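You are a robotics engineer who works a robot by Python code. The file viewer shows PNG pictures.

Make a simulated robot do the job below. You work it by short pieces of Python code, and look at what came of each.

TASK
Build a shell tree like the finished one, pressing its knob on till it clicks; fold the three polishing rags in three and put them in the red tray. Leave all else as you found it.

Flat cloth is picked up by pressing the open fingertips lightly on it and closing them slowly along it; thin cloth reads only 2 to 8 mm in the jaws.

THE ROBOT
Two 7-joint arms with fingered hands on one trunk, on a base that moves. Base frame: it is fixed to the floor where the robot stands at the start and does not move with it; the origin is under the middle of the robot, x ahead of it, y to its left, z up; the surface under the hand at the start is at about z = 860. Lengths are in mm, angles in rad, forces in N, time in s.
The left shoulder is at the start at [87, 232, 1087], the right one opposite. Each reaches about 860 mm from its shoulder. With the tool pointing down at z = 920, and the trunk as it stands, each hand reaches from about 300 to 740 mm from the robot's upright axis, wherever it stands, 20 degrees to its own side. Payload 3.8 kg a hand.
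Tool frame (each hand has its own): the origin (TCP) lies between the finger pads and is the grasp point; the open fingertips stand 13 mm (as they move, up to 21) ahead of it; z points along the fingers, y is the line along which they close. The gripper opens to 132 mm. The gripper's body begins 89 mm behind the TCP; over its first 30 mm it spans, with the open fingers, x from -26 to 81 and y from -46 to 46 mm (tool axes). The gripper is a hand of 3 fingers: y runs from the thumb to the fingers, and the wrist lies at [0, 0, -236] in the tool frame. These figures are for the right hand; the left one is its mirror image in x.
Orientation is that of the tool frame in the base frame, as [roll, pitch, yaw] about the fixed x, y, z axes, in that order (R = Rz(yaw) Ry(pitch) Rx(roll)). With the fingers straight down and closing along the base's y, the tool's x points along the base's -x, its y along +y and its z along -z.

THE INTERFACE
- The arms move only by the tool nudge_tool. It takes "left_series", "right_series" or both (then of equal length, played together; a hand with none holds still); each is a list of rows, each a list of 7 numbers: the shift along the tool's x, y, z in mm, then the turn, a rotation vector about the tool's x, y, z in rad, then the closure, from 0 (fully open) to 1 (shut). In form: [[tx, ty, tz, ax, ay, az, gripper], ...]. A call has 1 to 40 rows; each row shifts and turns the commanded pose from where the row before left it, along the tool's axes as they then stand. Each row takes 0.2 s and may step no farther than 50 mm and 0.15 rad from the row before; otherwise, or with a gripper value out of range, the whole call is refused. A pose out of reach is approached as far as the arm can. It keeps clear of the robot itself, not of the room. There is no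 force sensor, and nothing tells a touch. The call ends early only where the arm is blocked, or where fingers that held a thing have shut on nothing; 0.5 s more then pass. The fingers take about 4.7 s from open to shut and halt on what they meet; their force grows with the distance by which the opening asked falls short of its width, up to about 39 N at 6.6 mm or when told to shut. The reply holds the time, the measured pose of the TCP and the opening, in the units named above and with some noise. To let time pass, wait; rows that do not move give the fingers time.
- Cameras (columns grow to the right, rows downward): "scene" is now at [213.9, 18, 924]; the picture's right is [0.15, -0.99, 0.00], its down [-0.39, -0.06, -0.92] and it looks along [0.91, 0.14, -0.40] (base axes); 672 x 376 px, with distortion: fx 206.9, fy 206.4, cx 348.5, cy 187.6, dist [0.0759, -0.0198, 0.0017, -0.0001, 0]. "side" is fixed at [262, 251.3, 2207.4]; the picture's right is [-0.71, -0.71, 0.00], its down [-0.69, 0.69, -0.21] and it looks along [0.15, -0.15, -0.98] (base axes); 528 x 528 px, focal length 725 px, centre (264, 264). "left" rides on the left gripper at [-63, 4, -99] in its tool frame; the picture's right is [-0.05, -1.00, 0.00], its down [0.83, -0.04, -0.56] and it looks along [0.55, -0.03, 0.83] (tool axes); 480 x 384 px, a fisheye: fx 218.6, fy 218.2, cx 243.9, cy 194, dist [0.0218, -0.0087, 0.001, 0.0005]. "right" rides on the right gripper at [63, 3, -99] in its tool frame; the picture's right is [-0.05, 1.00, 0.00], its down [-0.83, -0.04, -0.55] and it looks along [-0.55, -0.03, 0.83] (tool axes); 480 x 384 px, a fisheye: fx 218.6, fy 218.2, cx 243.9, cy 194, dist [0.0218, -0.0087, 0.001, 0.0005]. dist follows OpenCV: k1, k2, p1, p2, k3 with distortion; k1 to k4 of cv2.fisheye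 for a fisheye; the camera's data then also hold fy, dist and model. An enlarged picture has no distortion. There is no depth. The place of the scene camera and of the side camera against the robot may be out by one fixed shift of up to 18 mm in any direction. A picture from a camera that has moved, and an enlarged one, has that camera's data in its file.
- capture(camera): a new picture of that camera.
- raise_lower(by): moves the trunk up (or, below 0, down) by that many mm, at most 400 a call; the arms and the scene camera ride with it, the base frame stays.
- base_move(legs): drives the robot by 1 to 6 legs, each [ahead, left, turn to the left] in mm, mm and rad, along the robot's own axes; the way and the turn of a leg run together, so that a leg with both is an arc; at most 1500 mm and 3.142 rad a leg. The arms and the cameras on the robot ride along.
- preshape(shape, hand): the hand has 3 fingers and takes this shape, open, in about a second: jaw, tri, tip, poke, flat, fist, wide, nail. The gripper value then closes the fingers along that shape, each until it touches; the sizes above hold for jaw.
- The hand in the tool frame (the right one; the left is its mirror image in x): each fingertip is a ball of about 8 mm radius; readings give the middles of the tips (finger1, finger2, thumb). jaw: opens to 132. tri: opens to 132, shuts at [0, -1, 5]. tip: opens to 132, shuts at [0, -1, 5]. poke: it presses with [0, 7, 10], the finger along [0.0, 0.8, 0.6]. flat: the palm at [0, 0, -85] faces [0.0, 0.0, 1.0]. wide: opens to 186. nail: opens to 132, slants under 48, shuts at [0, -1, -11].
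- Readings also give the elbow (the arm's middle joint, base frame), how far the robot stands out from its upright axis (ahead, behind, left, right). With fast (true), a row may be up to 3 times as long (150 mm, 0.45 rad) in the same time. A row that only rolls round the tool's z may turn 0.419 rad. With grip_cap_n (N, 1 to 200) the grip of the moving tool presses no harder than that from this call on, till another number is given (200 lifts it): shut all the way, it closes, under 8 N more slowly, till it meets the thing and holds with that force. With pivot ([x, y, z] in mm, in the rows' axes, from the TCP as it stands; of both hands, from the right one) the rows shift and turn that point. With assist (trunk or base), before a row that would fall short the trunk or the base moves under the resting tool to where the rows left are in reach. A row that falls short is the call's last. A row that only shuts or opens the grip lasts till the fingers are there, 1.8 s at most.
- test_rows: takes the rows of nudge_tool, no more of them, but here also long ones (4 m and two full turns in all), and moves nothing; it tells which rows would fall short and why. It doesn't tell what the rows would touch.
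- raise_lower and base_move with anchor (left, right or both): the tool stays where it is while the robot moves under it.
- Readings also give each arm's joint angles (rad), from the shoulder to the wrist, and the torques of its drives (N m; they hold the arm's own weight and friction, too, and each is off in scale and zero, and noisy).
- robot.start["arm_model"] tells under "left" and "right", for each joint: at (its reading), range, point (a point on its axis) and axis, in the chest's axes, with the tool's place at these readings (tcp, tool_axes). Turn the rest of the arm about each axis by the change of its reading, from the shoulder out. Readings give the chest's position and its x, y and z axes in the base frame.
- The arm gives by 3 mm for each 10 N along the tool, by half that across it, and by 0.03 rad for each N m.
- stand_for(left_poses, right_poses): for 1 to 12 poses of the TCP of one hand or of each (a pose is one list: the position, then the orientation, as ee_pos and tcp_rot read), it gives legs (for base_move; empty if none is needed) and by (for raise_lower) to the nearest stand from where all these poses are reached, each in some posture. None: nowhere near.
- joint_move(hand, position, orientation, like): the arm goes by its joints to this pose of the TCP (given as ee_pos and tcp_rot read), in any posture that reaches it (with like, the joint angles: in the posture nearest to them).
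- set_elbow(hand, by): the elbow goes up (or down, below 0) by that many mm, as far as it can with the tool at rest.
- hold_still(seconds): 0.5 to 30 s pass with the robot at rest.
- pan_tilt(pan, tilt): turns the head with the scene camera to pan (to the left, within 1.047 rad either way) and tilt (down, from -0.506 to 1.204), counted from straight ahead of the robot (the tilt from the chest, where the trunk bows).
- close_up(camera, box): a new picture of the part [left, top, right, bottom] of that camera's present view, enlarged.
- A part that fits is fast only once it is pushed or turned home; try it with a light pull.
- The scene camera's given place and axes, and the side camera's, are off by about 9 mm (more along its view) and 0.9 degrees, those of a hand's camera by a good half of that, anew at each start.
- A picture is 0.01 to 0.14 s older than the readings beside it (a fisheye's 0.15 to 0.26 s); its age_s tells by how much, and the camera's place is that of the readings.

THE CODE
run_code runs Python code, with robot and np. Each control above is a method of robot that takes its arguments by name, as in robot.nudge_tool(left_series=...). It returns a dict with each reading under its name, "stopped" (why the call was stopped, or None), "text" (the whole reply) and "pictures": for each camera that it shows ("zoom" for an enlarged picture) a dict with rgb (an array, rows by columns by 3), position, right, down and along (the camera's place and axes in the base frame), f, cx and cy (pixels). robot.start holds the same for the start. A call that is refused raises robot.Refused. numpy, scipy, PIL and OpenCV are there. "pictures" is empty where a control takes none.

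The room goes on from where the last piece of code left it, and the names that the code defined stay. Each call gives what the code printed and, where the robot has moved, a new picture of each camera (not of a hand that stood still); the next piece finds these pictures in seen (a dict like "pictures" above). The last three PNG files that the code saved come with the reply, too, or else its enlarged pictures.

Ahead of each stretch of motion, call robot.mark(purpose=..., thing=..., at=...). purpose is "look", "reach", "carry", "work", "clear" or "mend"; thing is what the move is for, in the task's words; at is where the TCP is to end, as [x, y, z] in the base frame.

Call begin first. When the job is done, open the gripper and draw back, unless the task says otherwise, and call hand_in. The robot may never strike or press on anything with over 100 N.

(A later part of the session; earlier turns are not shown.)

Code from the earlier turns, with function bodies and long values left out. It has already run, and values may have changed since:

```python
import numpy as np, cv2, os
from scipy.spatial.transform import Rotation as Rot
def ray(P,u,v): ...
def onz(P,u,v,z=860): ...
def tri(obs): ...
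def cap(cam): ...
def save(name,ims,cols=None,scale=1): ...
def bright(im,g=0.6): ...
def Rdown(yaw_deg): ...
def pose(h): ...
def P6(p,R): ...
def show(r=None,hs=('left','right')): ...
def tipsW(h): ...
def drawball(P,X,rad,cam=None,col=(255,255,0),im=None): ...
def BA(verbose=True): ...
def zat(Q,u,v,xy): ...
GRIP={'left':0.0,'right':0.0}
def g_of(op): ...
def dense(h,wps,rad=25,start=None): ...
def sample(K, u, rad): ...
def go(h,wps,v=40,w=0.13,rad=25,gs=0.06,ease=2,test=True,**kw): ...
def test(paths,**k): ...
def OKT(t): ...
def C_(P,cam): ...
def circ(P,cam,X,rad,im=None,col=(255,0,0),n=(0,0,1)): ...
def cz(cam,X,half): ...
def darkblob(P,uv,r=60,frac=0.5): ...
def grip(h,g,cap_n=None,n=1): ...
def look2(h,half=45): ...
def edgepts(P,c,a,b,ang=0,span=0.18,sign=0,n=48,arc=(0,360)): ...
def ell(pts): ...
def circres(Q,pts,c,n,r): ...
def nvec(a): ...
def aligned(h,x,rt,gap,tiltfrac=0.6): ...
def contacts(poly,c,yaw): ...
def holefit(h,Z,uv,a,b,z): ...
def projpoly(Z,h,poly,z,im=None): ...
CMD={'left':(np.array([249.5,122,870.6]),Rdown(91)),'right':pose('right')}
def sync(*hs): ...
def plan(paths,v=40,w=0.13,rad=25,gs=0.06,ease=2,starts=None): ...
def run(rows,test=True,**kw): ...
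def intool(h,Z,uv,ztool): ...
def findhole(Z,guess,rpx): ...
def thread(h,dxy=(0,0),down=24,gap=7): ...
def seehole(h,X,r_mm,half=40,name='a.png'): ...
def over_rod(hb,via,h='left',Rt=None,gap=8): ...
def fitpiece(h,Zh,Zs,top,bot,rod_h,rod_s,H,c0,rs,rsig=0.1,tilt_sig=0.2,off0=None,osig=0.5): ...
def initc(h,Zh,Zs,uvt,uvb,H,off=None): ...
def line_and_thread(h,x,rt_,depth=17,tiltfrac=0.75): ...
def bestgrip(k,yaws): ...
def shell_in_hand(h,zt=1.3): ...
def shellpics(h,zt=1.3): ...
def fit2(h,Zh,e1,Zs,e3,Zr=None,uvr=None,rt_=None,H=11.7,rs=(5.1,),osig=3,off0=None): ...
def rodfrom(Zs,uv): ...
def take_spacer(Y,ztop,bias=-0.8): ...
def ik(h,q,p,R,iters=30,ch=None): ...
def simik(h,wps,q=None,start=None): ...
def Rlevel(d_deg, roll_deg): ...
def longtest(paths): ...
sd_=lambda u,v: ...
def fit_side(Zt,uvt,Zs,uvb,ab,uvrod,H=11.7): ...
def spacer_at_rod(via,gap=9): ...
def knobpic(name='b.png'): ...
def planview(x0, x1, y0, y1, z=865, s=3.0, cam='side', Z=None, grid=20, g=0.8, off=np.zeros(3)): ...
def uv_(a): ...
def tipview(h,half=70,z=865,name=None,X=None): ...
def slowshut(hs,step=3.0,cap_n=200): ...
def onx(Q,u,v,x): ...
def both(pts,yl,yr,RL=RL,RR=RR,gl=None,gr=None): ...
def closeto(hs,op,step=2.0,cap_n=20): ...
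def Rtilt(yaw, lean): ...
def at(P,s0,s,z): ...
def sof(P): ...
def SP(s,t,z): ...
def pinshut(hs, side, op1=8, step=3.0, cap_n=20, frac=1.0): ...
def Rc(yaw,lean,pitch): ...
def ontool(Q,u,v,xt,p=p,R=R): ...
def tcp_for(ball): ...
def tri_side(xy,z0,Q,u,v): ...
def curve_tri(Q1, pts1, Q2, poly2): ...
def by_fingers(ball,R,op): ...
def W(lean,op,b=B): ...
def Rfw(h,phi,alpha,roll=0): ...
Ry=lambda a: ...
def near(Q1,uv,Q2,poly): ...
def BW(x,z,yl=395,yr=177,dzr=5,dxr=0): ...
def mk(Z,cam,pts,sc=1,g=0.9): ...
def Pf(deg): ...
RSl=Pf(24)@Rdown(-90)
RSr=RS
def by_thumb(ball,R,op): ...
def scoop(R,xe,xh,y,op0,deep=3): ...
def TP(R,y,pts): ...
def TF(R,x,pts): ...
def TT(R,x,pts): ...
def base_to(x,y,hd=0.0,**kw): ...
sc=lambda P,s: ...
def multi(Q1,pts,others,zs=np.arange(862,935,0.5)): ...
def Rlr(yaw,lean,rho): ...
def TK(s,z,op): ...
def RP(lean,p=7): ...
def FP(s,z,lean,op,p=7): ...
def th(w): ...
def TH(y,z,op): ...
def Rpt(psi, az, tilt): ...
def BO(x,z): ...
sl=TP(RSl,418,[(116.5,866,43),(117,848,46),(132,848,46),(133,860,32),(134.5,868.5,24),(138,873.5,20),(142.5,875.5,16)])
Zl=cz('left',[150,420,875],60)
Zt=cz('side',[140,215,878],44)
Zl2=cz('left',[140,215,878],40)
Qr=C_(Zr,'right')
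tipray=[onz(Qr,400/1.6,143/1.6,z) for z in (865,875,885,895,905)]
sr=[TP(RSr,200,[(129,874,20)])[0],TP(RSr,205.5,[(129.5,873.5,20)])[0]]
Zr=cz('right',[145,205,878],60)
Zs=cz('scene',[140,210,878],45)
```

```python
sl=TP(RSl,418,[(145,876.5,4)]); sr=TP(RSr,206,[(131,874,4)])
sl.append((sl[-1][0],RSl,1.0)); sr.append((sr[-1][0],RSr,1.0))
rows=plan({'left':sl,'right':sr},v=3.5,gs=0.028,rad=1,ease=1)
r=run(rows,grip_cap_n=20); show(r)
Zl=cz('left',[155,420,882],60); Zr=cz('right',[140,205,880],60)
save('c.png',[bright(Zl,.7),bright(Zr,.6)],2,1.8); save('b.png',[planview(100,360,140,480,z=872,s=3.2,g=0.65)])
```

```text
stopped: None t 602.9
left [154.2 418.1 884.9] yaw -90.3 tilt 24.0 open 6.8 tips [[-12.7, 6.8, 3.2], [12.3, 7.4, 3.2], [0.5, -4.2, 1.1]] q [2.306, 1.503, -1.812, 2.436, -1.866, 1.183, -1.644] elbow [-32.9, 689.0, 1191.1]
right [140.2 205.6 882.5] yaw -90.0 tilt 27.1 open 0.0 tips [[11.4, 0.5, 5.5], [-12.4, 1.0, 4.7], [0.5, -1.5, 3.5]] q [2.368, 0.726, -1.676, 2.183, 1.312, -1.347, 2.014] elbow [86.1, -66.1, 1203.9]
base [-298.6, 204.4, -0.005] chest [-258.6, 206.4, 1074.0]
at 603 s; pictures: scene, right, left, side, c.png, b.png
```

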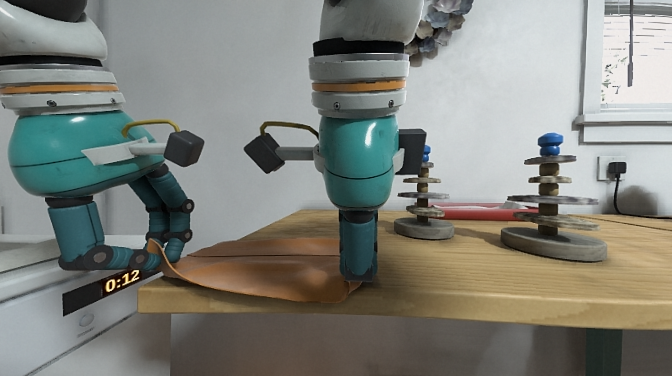

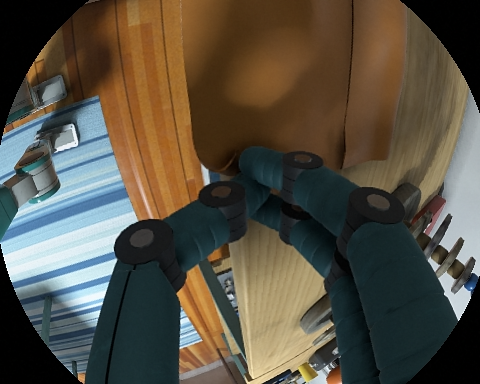

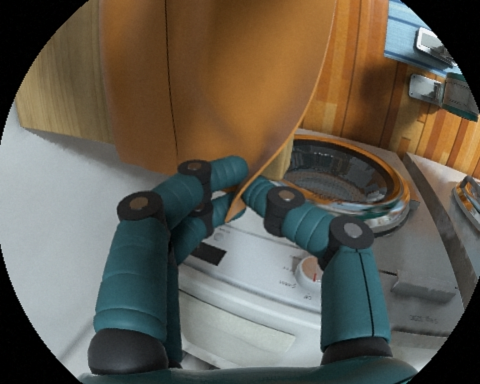

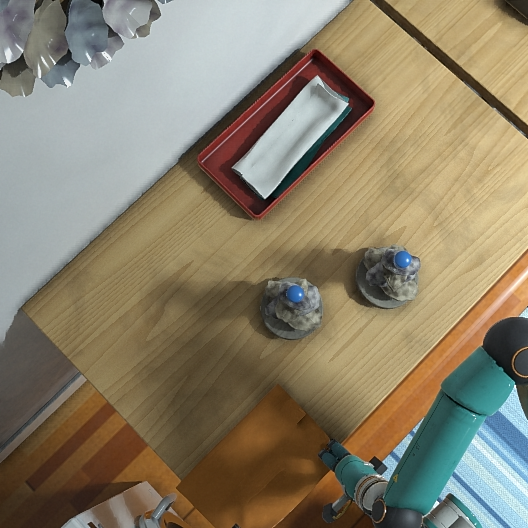

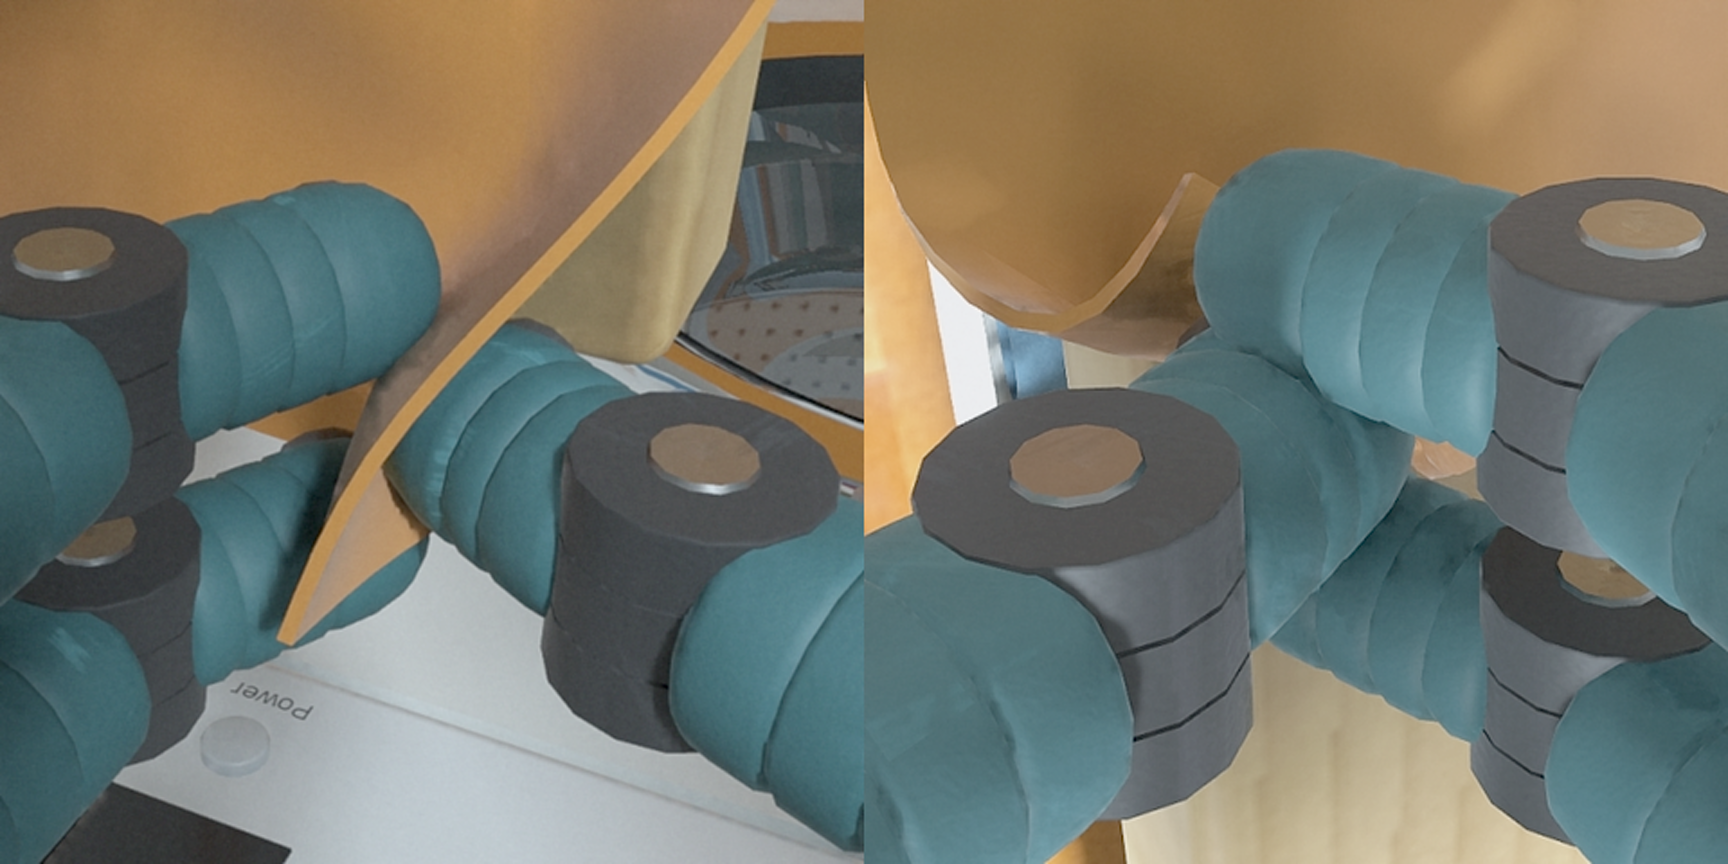

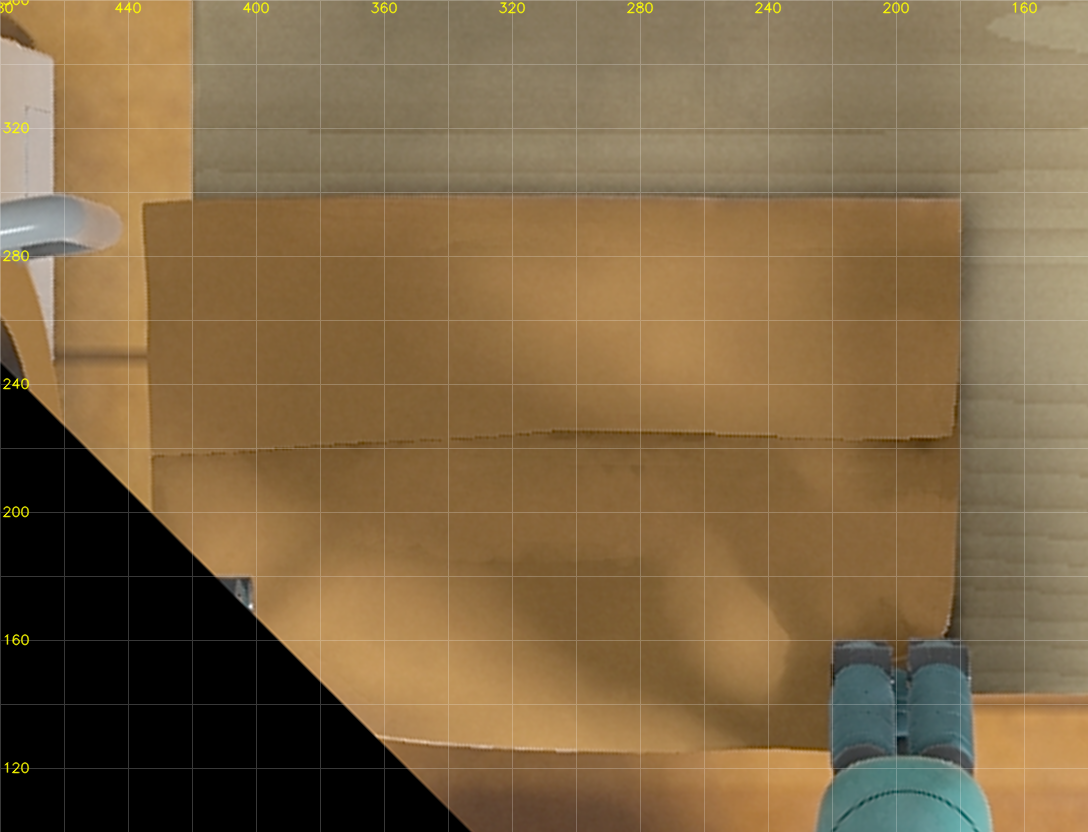

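```python
robot.mark(purpose='mend',thing='near right corner of the orange polishing rag',at=[135,197,886])
sr=[TP(RSr,204,[(126,878,8)])[0],TP(RSr,196,[(112,872,32)])[0]]
r=run(plan({'right':sr},v=5,gs=0.035,rad=2,ease=1)); print(tipsW('right'))
Zr=cz('right',[140,200,872],70); Zs=cz('scene',[140,210,875],50)
save('c.png',[mk(Zr,'right',tipsW('right'),2,0.6)]); save('a.png',[mk(Zs,'scene',[],1.6,0.6)])
```

```text
[array([158.1, 208.4, 894.1]), array([157.6, 182.8, 893.4]), array([111.8, 196. , 871.5])]
at 605 s; pictures: scene, right, side, c.png, a.png
```

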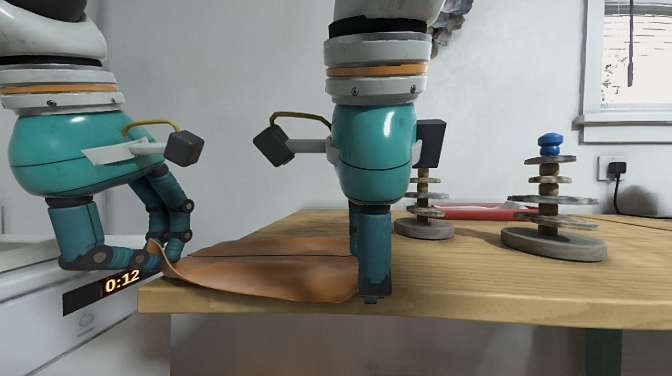

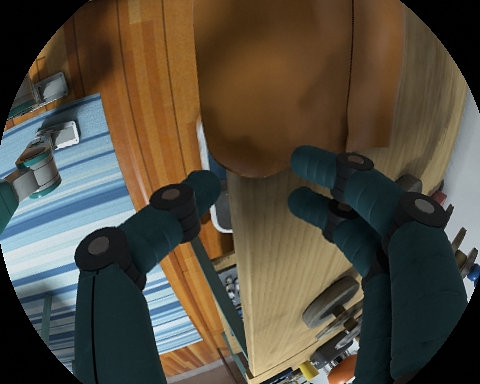

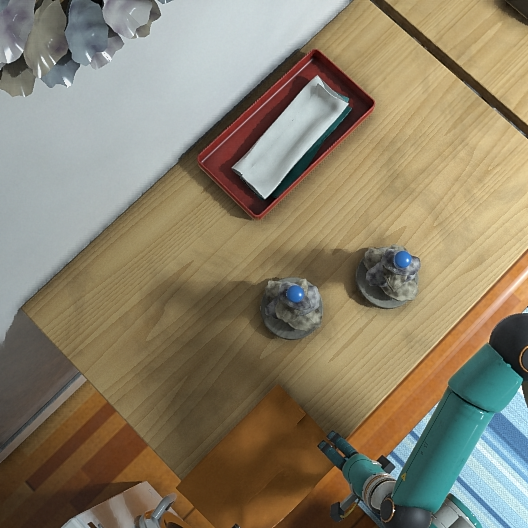

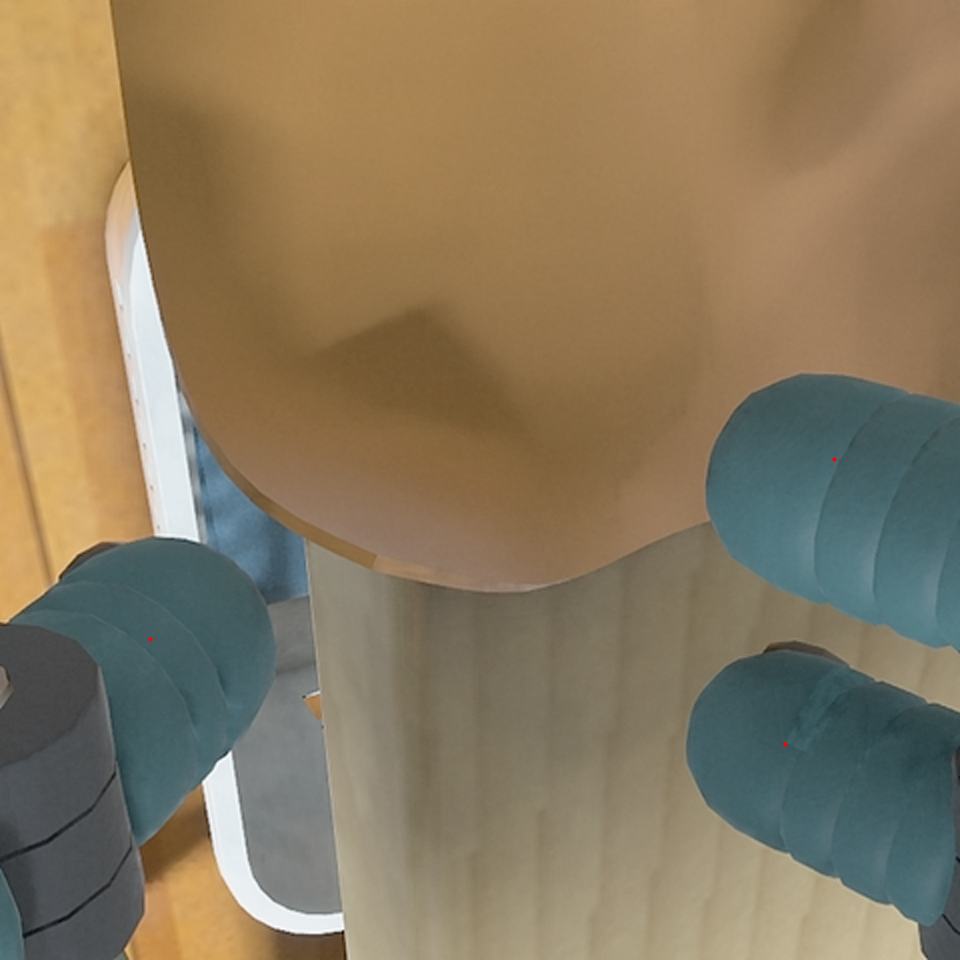

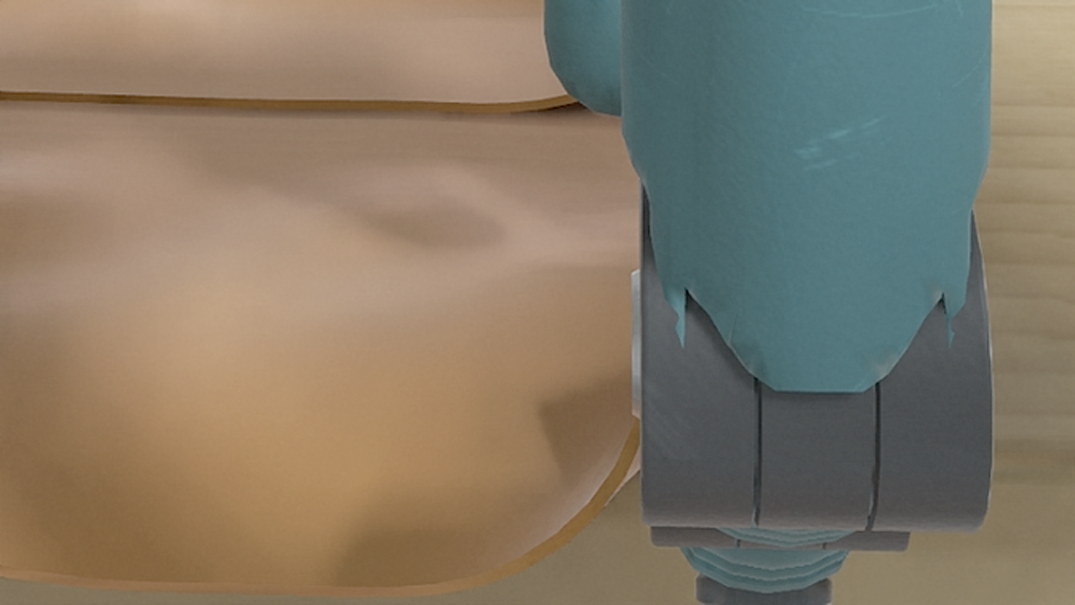

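```python
show()
```

```text
left [154.3 418.1 884.9] yaw -90.3 tilt 24.0 open 6.8 tips [[-12.7, 6.8, 3.2], [12.3, 7.4, 3.2], [0.5, -4.2, 1.1]] q [2.306, 1.503, -1.812, 2.436, -1.866, 1.183, -1.644] elbow [-32.9, 689.0, 1191.1]
right [133.4 195.8 887.1] yaw -90.0 tilt 27.1 open 32.0 tips [[12.6, 25.2, 5.0], [-13.0, 24.4, 5.5], [0.3, -26.3, 4.1]] q [2.374, 0.759, -1.669, 2.227, 1.318, -1.356, 2.023] elbow [82.9, -75.9, 1207.0]
base [-298.6, 204.4, -0.005] chest [-258.6, 206.4, 1074.0]
at 605 s; pictures: none, as the robot has not moved
```

```python
X=np.array([130,200,872.])
Zr=cz('right',X,60); Zs=cz('scene',X,40); Zl=cz('left',X,50)
print(tipsW('right'))
Pr=cap('right'); Psc=cap('scene')
save('a.png',[bright(Zr,0.8),bright(Zs,0.8),bright(Zl,0.8)],3)
save('b.png',[bright(Pr,0.8),bright(Psc,0.8)],2,1.4)
save('c.png',[planview(80,340,140,460,z=863,s=3.0)],1)
print(Zr['rgb'].shape,Zs['rgb'].shape,Zl['rgb'].shape)
```

```text
[array([158.1, 208.4, 894.1]), array([157.6, 182.8, 893.4]), array([111.8, 196. , 871.5])]
(480, 480, 3) (378, 672, 3) (480, 480, 3)
at 605 s; pictures: b.png, c.png
```

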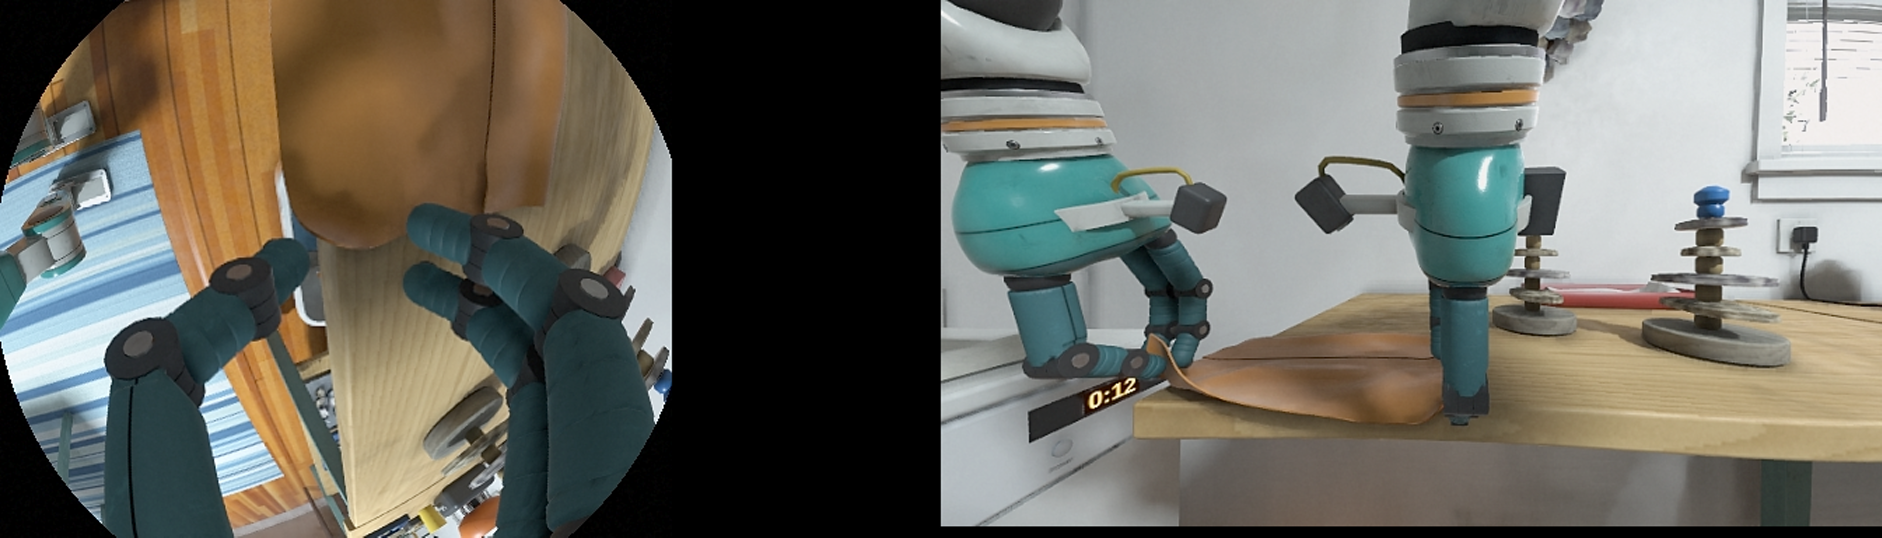

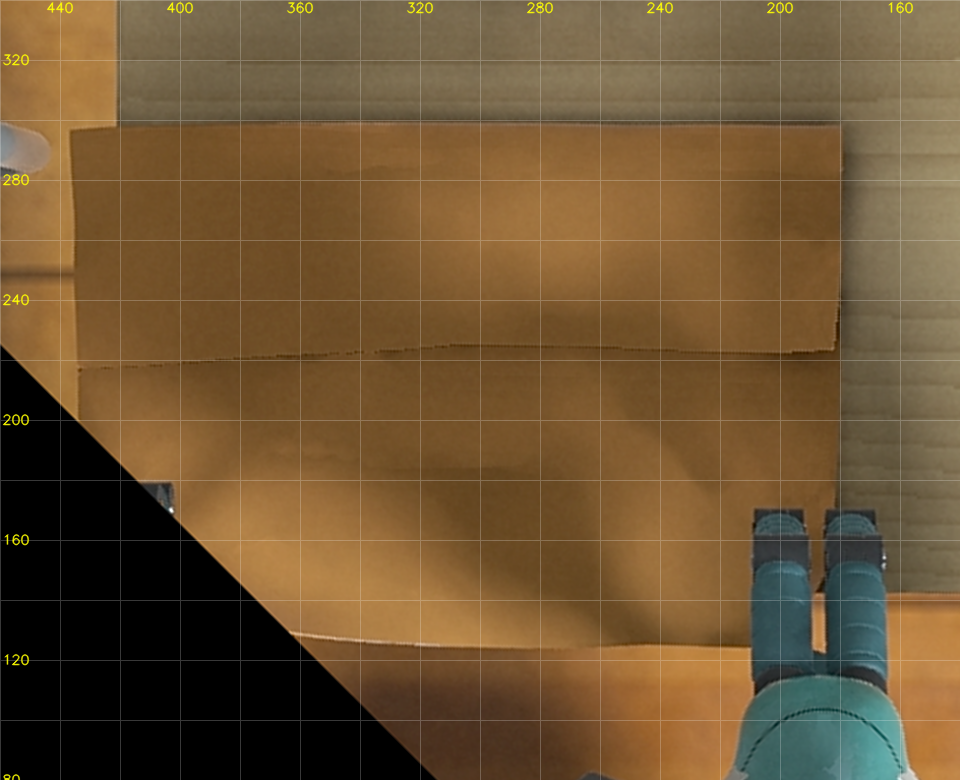

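```python
Zr=cz('right',[132,200,872.],38)
save('a.png',[mk(Zr,'right',[],2,0.75)],1)
Zl=cz('left',[130,205,872.],25)
save('b.png',[mk(Zl,'left',[],1.5,0.7),mk(Zs,'scene',[],1.5,0.75)],2,0.95)
```

```text
at 605 s; pictures: a.png, b.png
```

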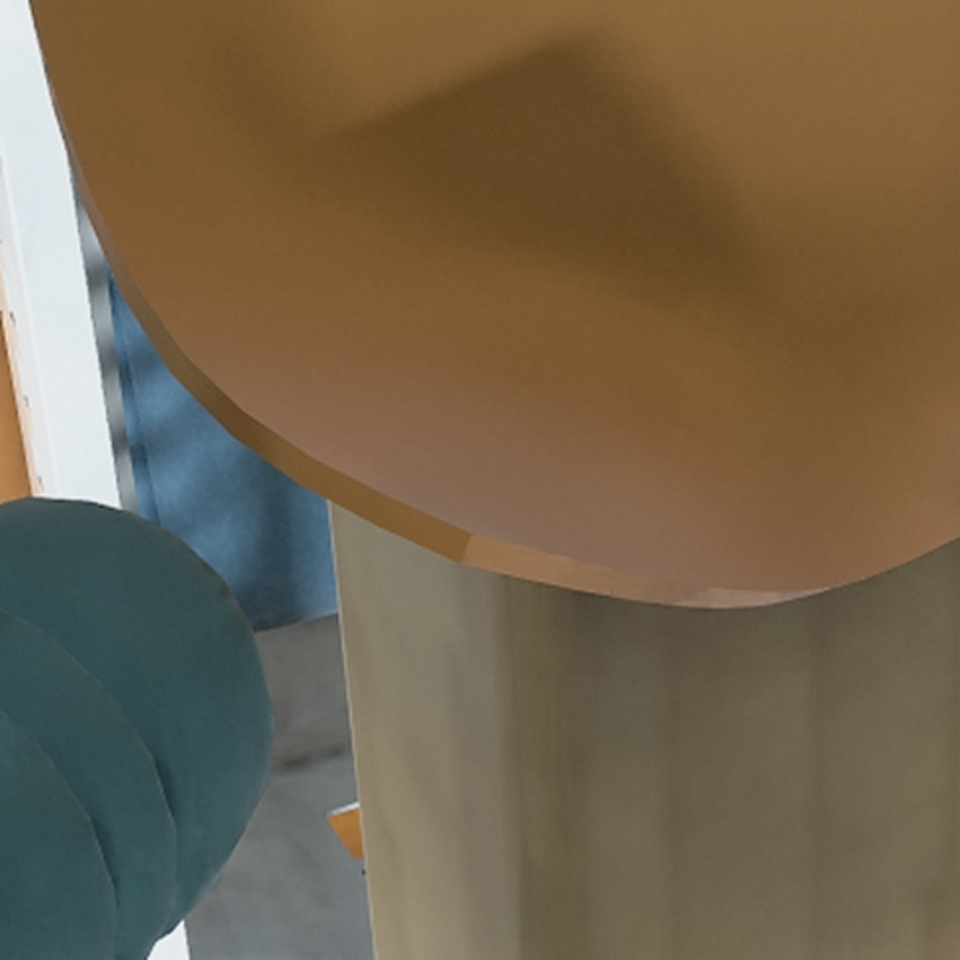

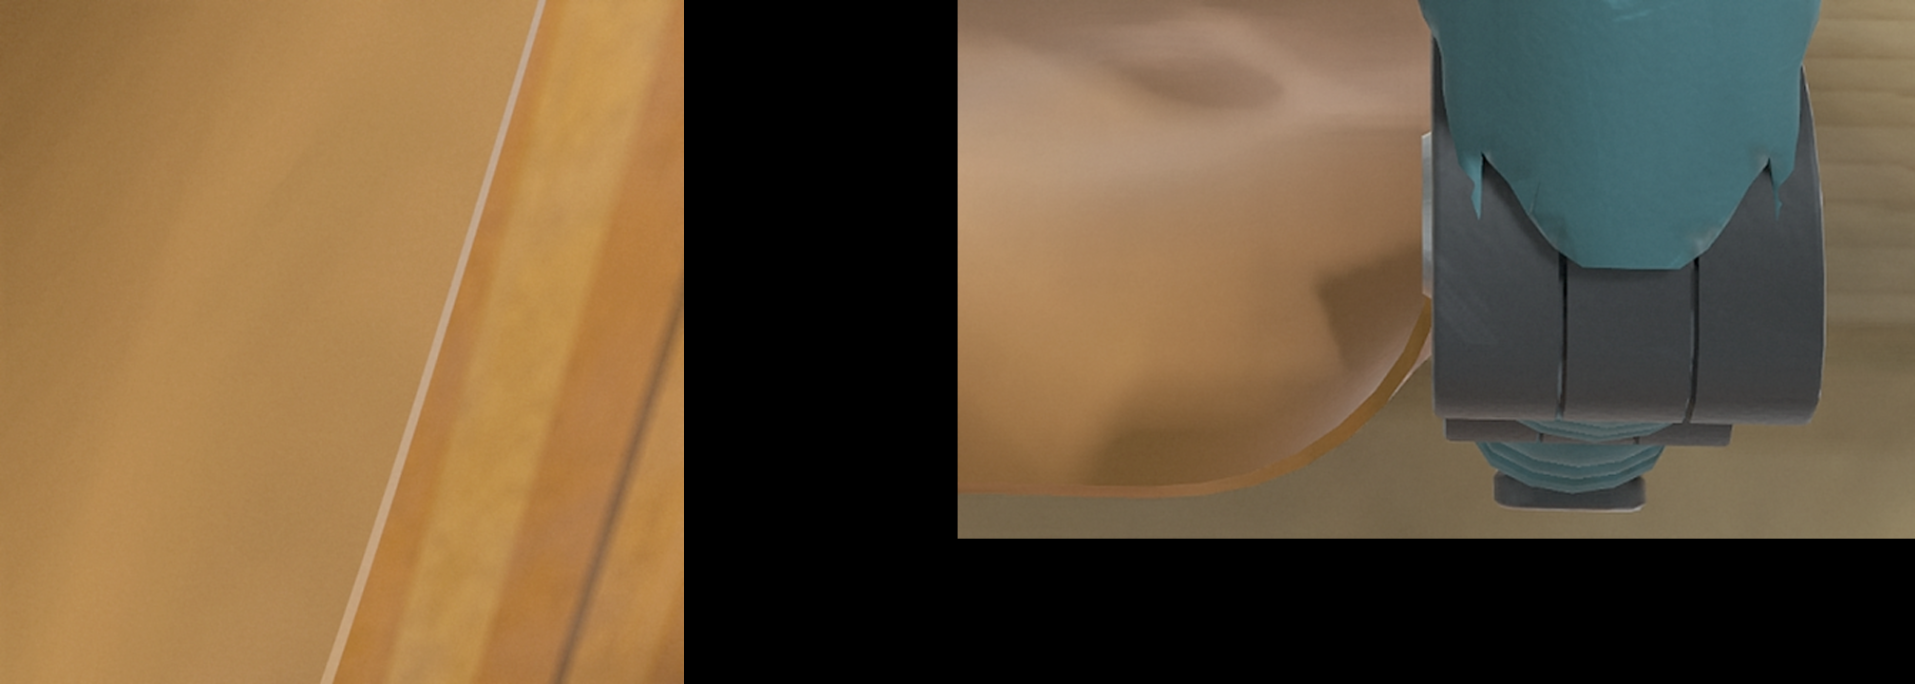

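```python
Qr=C_(Zr,'right'); Qs=C_(Zs,'scene')
hemR=np.array([(35,0),(85,200),(180,365),(240,428),(468,548)])/2.
tt=np.linspace(0,len(hemR)-1,200); hr=np.c_[np.interp(tt,range(len(hemR)),hemR[:,0]),np.interp(tt,range(len(hemR)),hemR[:,1])]
for u,v in [(1080,492),(1180,492),(1300,460),(1380,396),(1426,318)]:
    us=(u/0.95-1008)/1.5; vs=v/0.95/1.5
    best=min([(tri([(Qs,us,vs),(Qr,a,b)]),a,b) for a,b in hr],key=lambda t:sum(t[0][1]))
    print((u,v),best[0][0],best[0][1],round(best[1]*2),round(best[2]*2))
print(Qs['position'],Qr['position'])
print([ (j['range']) for j in robot.start['arm_model']['right']['joints']] if 'joints' in robot.start['arm_model']['right'] else robot.start['arm_model']['right'])
RD=Rdown(-90)
def tst(h,p,R):
    p0,R0=CMD[h]; row=list(R0.T@(np.array(p)-p0))+list(Rot.from_matrix(R0.T@R).as_rotvec())+[GRIP[h]]
    return robot.test_rows(**{h+'_series':[[float(v) for v in row]]})['text']
for pit in (35,40,45,50,55):
    print(pit,tst('right',[122,208,862],Pf(pit)@RD)[:300])
```

```text
(1080, 492) [117.7 223.4 862.3] [3.4, 3.4] 35 0
(1180, 492) [119.9 219.2 859.4] [0.0, 0.0] 35 0
(1300, 460) [120.7 210.  861.7] [0.0, 0.0] 106 237
(1380, 396) [122.9 204.  865.6] [0.0, 0.0] 208 395
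(1426, 318) [127.2 200.4 869.6] [0.0, 0.0] 353 488
[-67.9 201.9 968.6] [ 92.  249.8 961.7]
{'at': [2.24554, 1.18979, -1.42576, 1.4556, 1.87815, -1.71025, -0.79412], 'range': [[-1.15192, 2.96706], [-0.40143, 2.56563], [-2.56563, 2.56563], [0.03491, 2.51327], [-2.86234, 2.86234], [-2.00713, 2.00713], [-3.00197, 3.00197]], 'point': [[20.0, -173.9, 0.0], [35.9, -233.1, 31.7], [83.5, -293.7, 90.2], [209.5, -412.1, 238.1], [275.8, -367.1, 297.5], [389.8, -226.8, 388.4], [415.1, -226.7, 339.6]], 'axis': [[0.0, -0.9553, 0.2955], [0.6248, -0.2307, -0.7459], [0.4916, -0.626, 0.6054], [-0.7059, 0.1206, 0.698], [0.5631, 0.6934, 0.4496], [0.6231, -0.7136, 0.3202], [0.4593, 0.0026, -0.8883]], 'slides': [False, False, False, False, False, False, False], 'tcp': [498.4, -226.2, 178.5], 'tool_axes': [[-0.8883, 0.0004, -0.4593], [-0.0008, 1.0, 0.0025], [0.4593, 0.0026, -0.8883]]}
35 every row is in reach
right fingertips at the last pose, as now bent (base frame): [[146.0, 219.0, 872.0], [145.0, 195.0, 871.0], [103.0, 208.0, 843.0]]
40 every row is in reach
right fingertips at the last pose, as now bent (base frame): [[145.0, 219.0, 874.0], [144.0, 195.0, 873.0], [105.0, 208.0, 842.0]]
45 every row is in reach
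right fingertips at the last pose, as now bent (base frame): [[144.0, 220.0, 875.0], [143.0, 196.0, 875.0], [107.0, 208.0, 840.0]]
50 every row is in reach
right fingertips at the last pose, as now bent (base frame): [[142.0, 220.0, 877.0], [142.0, 196.0, 877.0], [109.0, 208.0, 839.0]]
55 every row is in reach
right fingertips at the last pose, as now bent (base frame): [[141.0, 220.0, 879.0], [140.0, 196.0, 878.0], [111.0, 207.0, 838.0]]
at 605 s; pictures: scene, side
```

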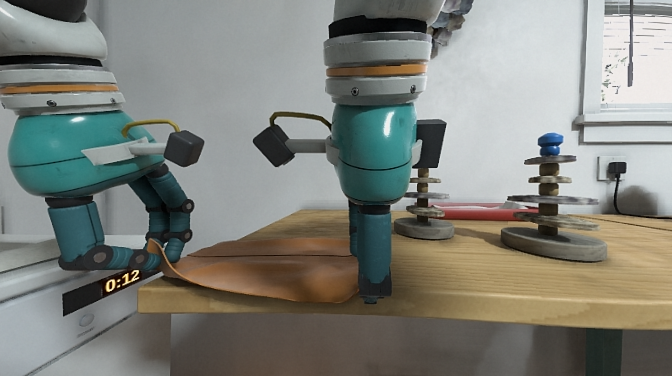

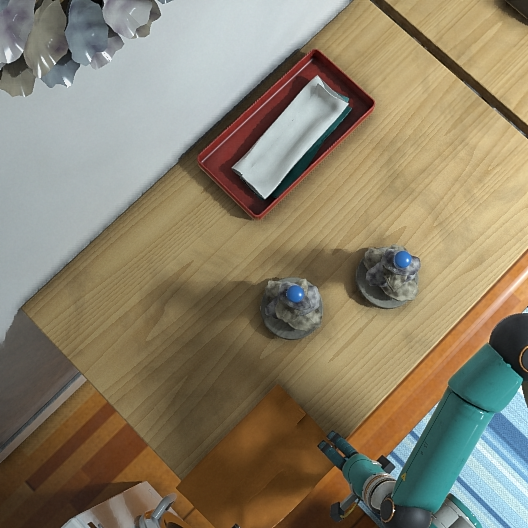

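```python
def FP(pts):  # by the fingers' middle: x,y,z,pitch,op
    o=[]
    for x,y,z,p,op in pts:
        R=Pf(p)@RD; o.append((np.array([x,y,z],float)-R@np.array([0,op/2+8.5,5.5]),R,g_of(op+1.3)))
    return o
W=FP([(158,205,889,36,40),(153,214,879,46,36),(145,209,875,48,26),(142,205,874.5,48,17)])
for p,R,g in W:
    op=(1-g)*132-1.3; print(p,'thumb',p+R@np.array([0,-(op/2+9.5),4]))
longtest({'right':W})
robot.mark(purpose='mend',thing='orange rag, near-right corner',at=[float(v) for v in W[-1][0]])
r=go('right',W,v=7,w=0.07,rad=4,gs=0.035,grip_cap_n=20)
show(r,('right',)); print(tipsW('right'))
Zr=cz('right',[132,203,868.],42); Zs=cz('scene',[128,208,865.],45)
save('a.png',[mk(Zr,'right',[],1.6,0.75),mk(Zs,'scene',[],1.4,0.75)],2)
```

```text
[131.7 205.  876.7] thumb [110.2 205.  856.1]
[130.6 214.  863.8] thumb [114.4 214.  841.2]
[126.5 209.  862.7] thumb [114.4 209.  843.3]
[126.5 205.  865.5] thumb [117.5 205.  849.5]
every row is in reach
right fingertips at the last pose, as now bent (base frame): [[147.0, 217.0, 880.0], [147.0, 193.0, 879.0], [112.0, 205.0, 843.0]]
stopped: None t 608.0
right [126.7 204.2 865.3] yaw -90.1 tilt 47.9 open 17.3 tips [[11.6, 16.9, 4.8], [-11.9, 17.4, 5.2], [0.1, -17.2, 3.8]] q [2.365, 0.518, -1.827, 2.36, 0.911, -1.621, 2.454] elbow [93.9, -2.0, 1186.1]
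base [-298.6, 204.4, -0.005] chest [-258.6, 206.4, 1074.0]
[array([141.6, 215.8, 874.6]), array([142.2, 192.3, 874.7]), array([118. , 204.3, 850. ])]
at 608 s; pictures: scene, right, side, a.png
```

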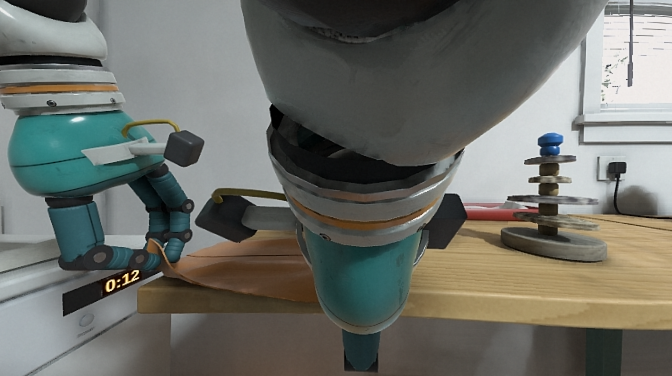

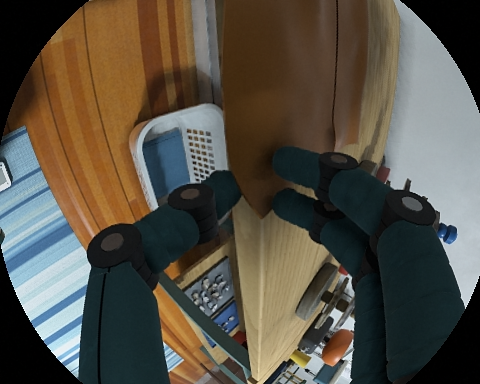

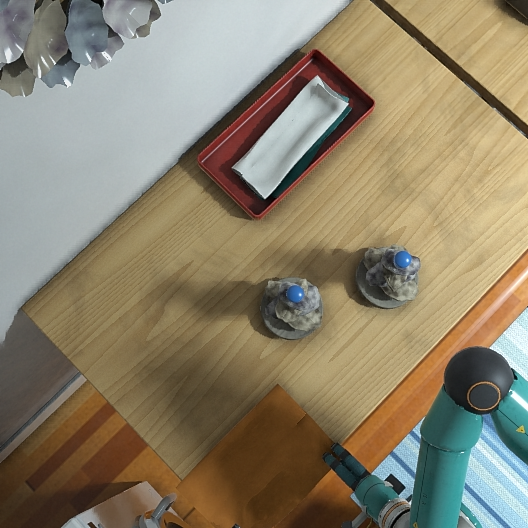

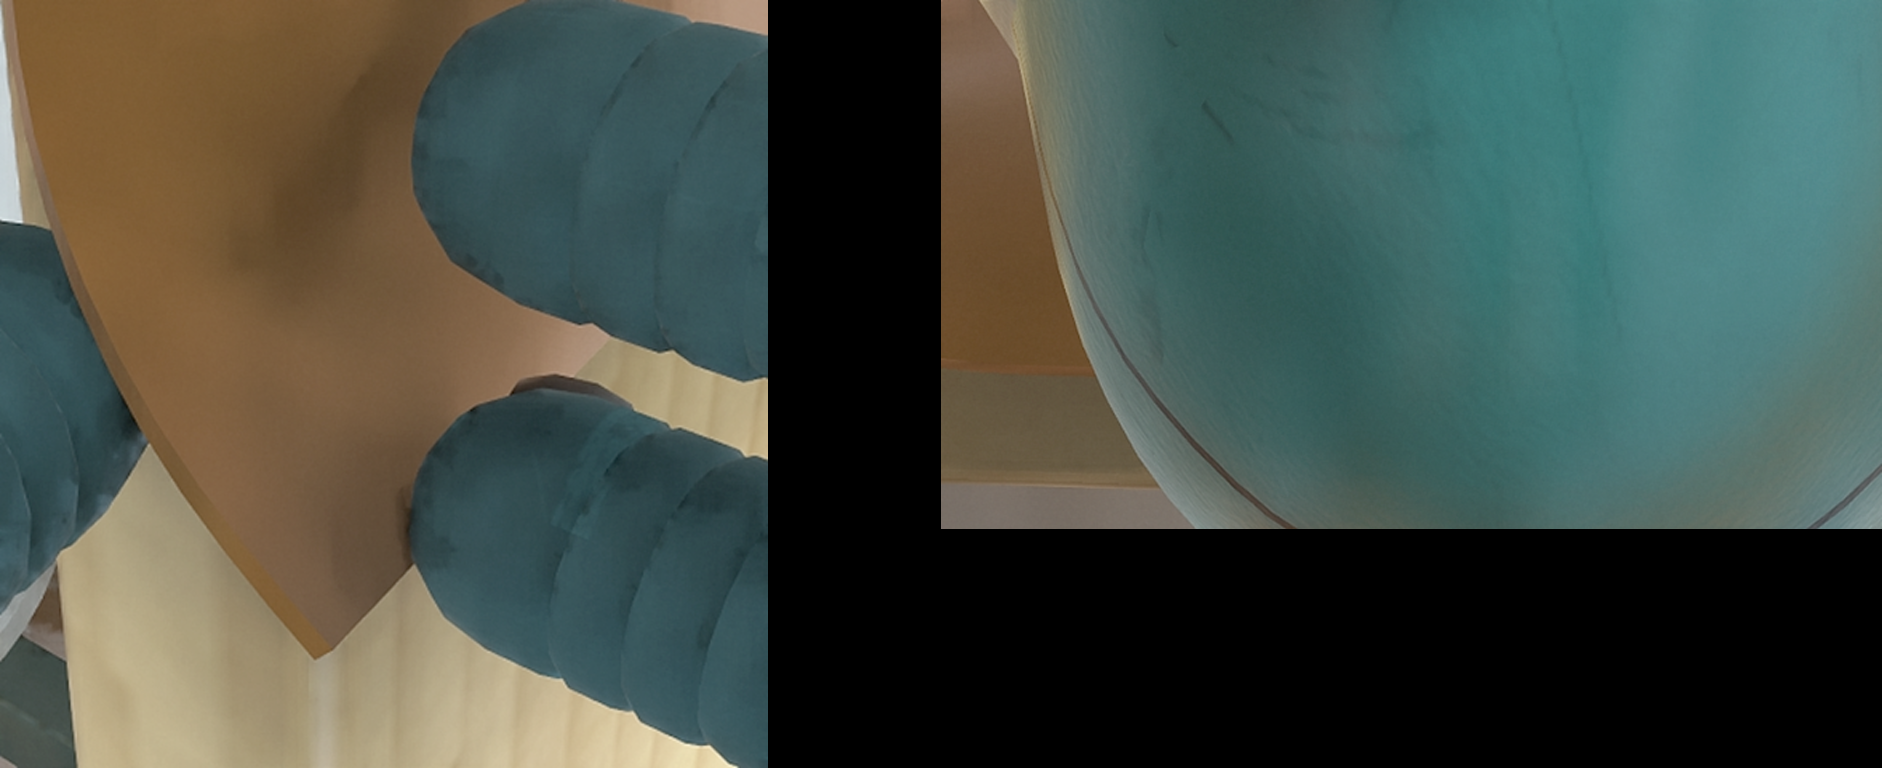

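```python
W=FP([(146.5,204,875,48,11),(145,204,878.5,48,4),(145.5,204,882,48,0)])
for p,R,g in W:
    op=(1-g)*132-1.3; print(p,'thumb',p+R@np.array([0,-(op/2+9.5),4]))
p0,R0=CMD['right']; rows=[]; pp=p0
seq=[(0.5*(p0+W[0][0]),g_of(15)),(W[0][0],g_of(11.8)),(0.5*(W[0][0]+W[1][0]),g_of(8.4)),(W[1][0],g_of(5)),(W[2][0],g_of(1.5)),(W[2][0],1.0)]
for p,g in seq:
    rows.append([float(v) for v in R0.T@(p-pp)]+[0,0,0,g]); pp=p
robot.mark(purpose='mend',thing='orange rag, near-right corner',at=[float(v) for v in W[-1][0]])
r=run({'right':rows},test=False,grip_cap_n=20)
show(r,('right',)); print(tipsW('right'))
Zr=cz('right',[134,203,872.],42)
save('a.png',[mk(Zr,'right',[],1.6,0.75)],1)
```

```text
[133.  204.  868.3] thumb [126.  204.  854.5]
[133.9 204.  874.4] thumb [129.2 204.  863.2]
[135.7 204.  879.4] thumb [132.3 204.  869.6]
stopped: None t 609.6
right [135.7 203.4 878.2] yaw -90.1 tilt 47.9 open 7.1 tips [[12.1, 7.2, 2.5], [-12.0, 7.0, 2.9], [0.3, -6.0, 2.0]] q [2.393, 0.555, -1.817, 2.353, 0.935, -1.59, 2.416] elbow [89.9, -11.1, 1199.0]
base [-298.6, 204.4, -0.005] chest [-258.6, 206.1, 1074.5]
[array([142.4, 215.5, 881.8]), array([142.5, 191.4, 881.5]), array([133.2, 203.7, 872.4])]
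at 610 s; pictures: scene, right, side, a.png
```

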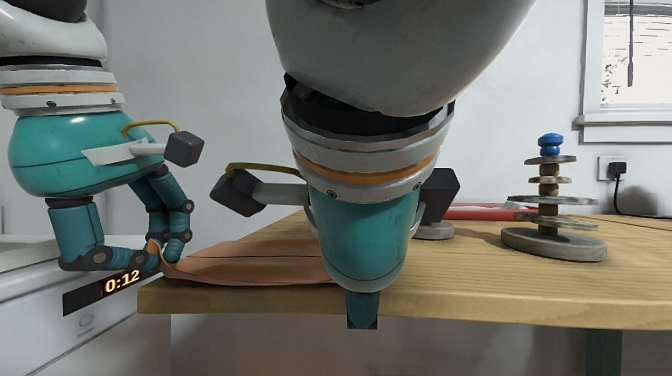

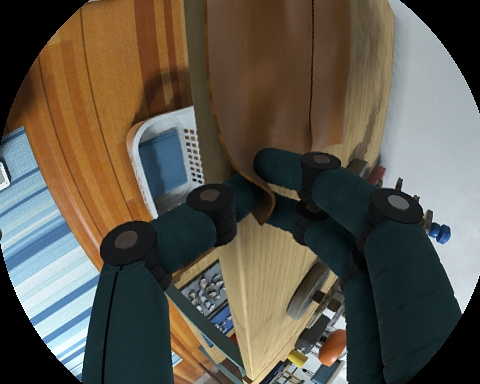

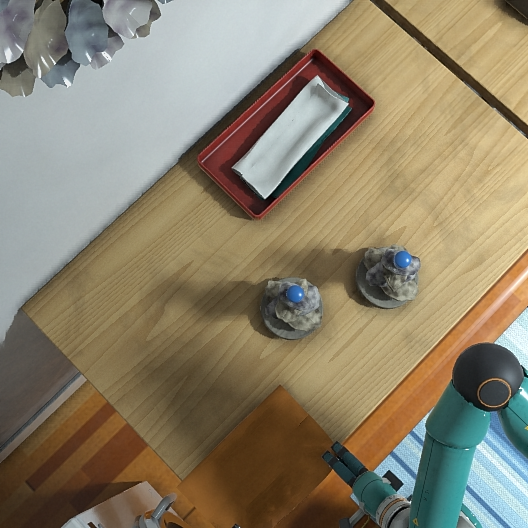

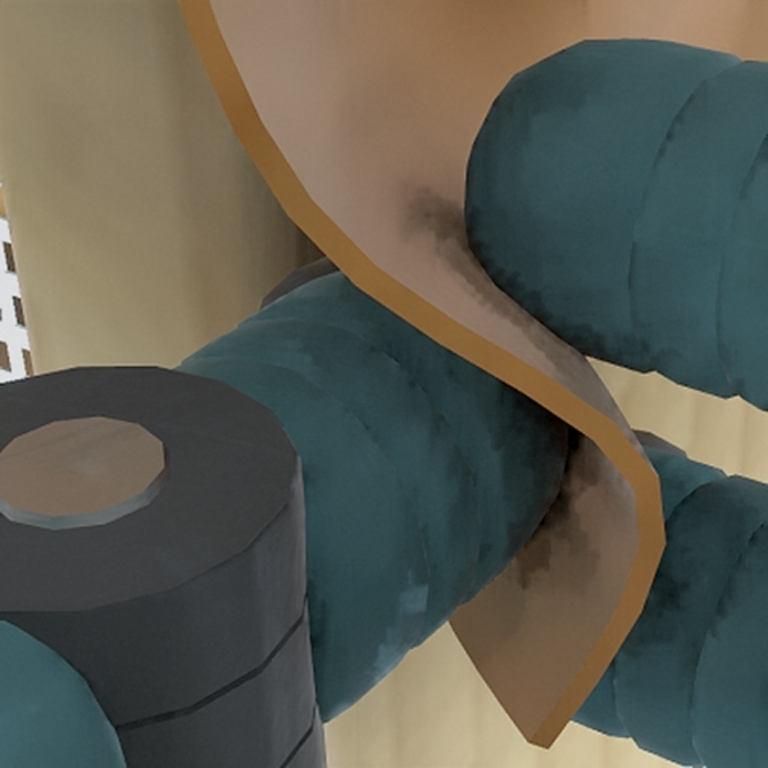

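```python
save('c.png',[planview(100,340,140,460,z=863,s=3.0)],1)
Zl=cz('left',pose('left')[0],42)
save('a.png',[mk(Zl,'left',[],1.4,0.75)],1)
Qr=C_(Zr,'right'); p,R=pose('right')
# hem point at the thumb's plane (tool x=0) and the corner
for (u,v) in [(640,480),(600,425),(542,745)]:
    o,d=ray(Qr,u/1.6,v/1.6); ol=R.T@(o-p); dl=R.T@d
    print((u,v),[ (x,np.round(ol+dl*(x-ol[0])/dl[0],1).tolist()) for x in (5,0,-5,-15,-20)])
show()
```

```text
(640, 480) [(5, [5.0, 5.9, -14.3]), (0, [0.0, 6.8, -7.0]), (-5, [-5.0, 7.7, 0.4]), (-15, [-15.0, 9.4, 15.0]), (-20, [-20.0, 10.3, 22.4])]
(600, 425) [(5, [5.0, 4.5, -9.6]), (0, [0.0, 5.3, -1.8]), (-5, [-5.0, 6.0, 6.0]), (-15, [-15.0, 7.5, 21.6]), (-20, [-20.0, 8.3, 29.4])]
(542, 745) [(5, [5.0, 0.5, -31.5]), (0, [0.0, 0.8, -25.9]), (-5, [-5.0, 1.2, -20.3]), (-15, [-15.0, 1.8, -9.2]), (-20, [-20.0, 2.2, -3.6])]
left [154.2 418.1 884.8] yaw -90.3 tilt 24.0 open 6.8 tips [[-12.7, 6.8, 3.2], [12.3, 7.4, 3.2], [0.5, -4.2, 1.1]] q [2.304, 1.501, -1.812, 2.436, -1.868, 1.183, -1.644] elbow [-32.9, 689.0, 1191.1]
right [135.7 203.4 878.2] yaw -90.1 tilt 47.9 open 7.1 tips [[12.1, 7.2, 2.5], [-12.0, 7.0, 2.9], [0.3, -6.0, 2.0]] q [2.393, 0.555, -1.817, 2.353, 0.935, -1.59, 2.416] elbow [89.9, -11.1, 1199.0]
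base [-298.6, 204.4, -0.005] chest [-258.6, 206.1, 1074.5]
at 610 s; pictures: c.png, a.png
```

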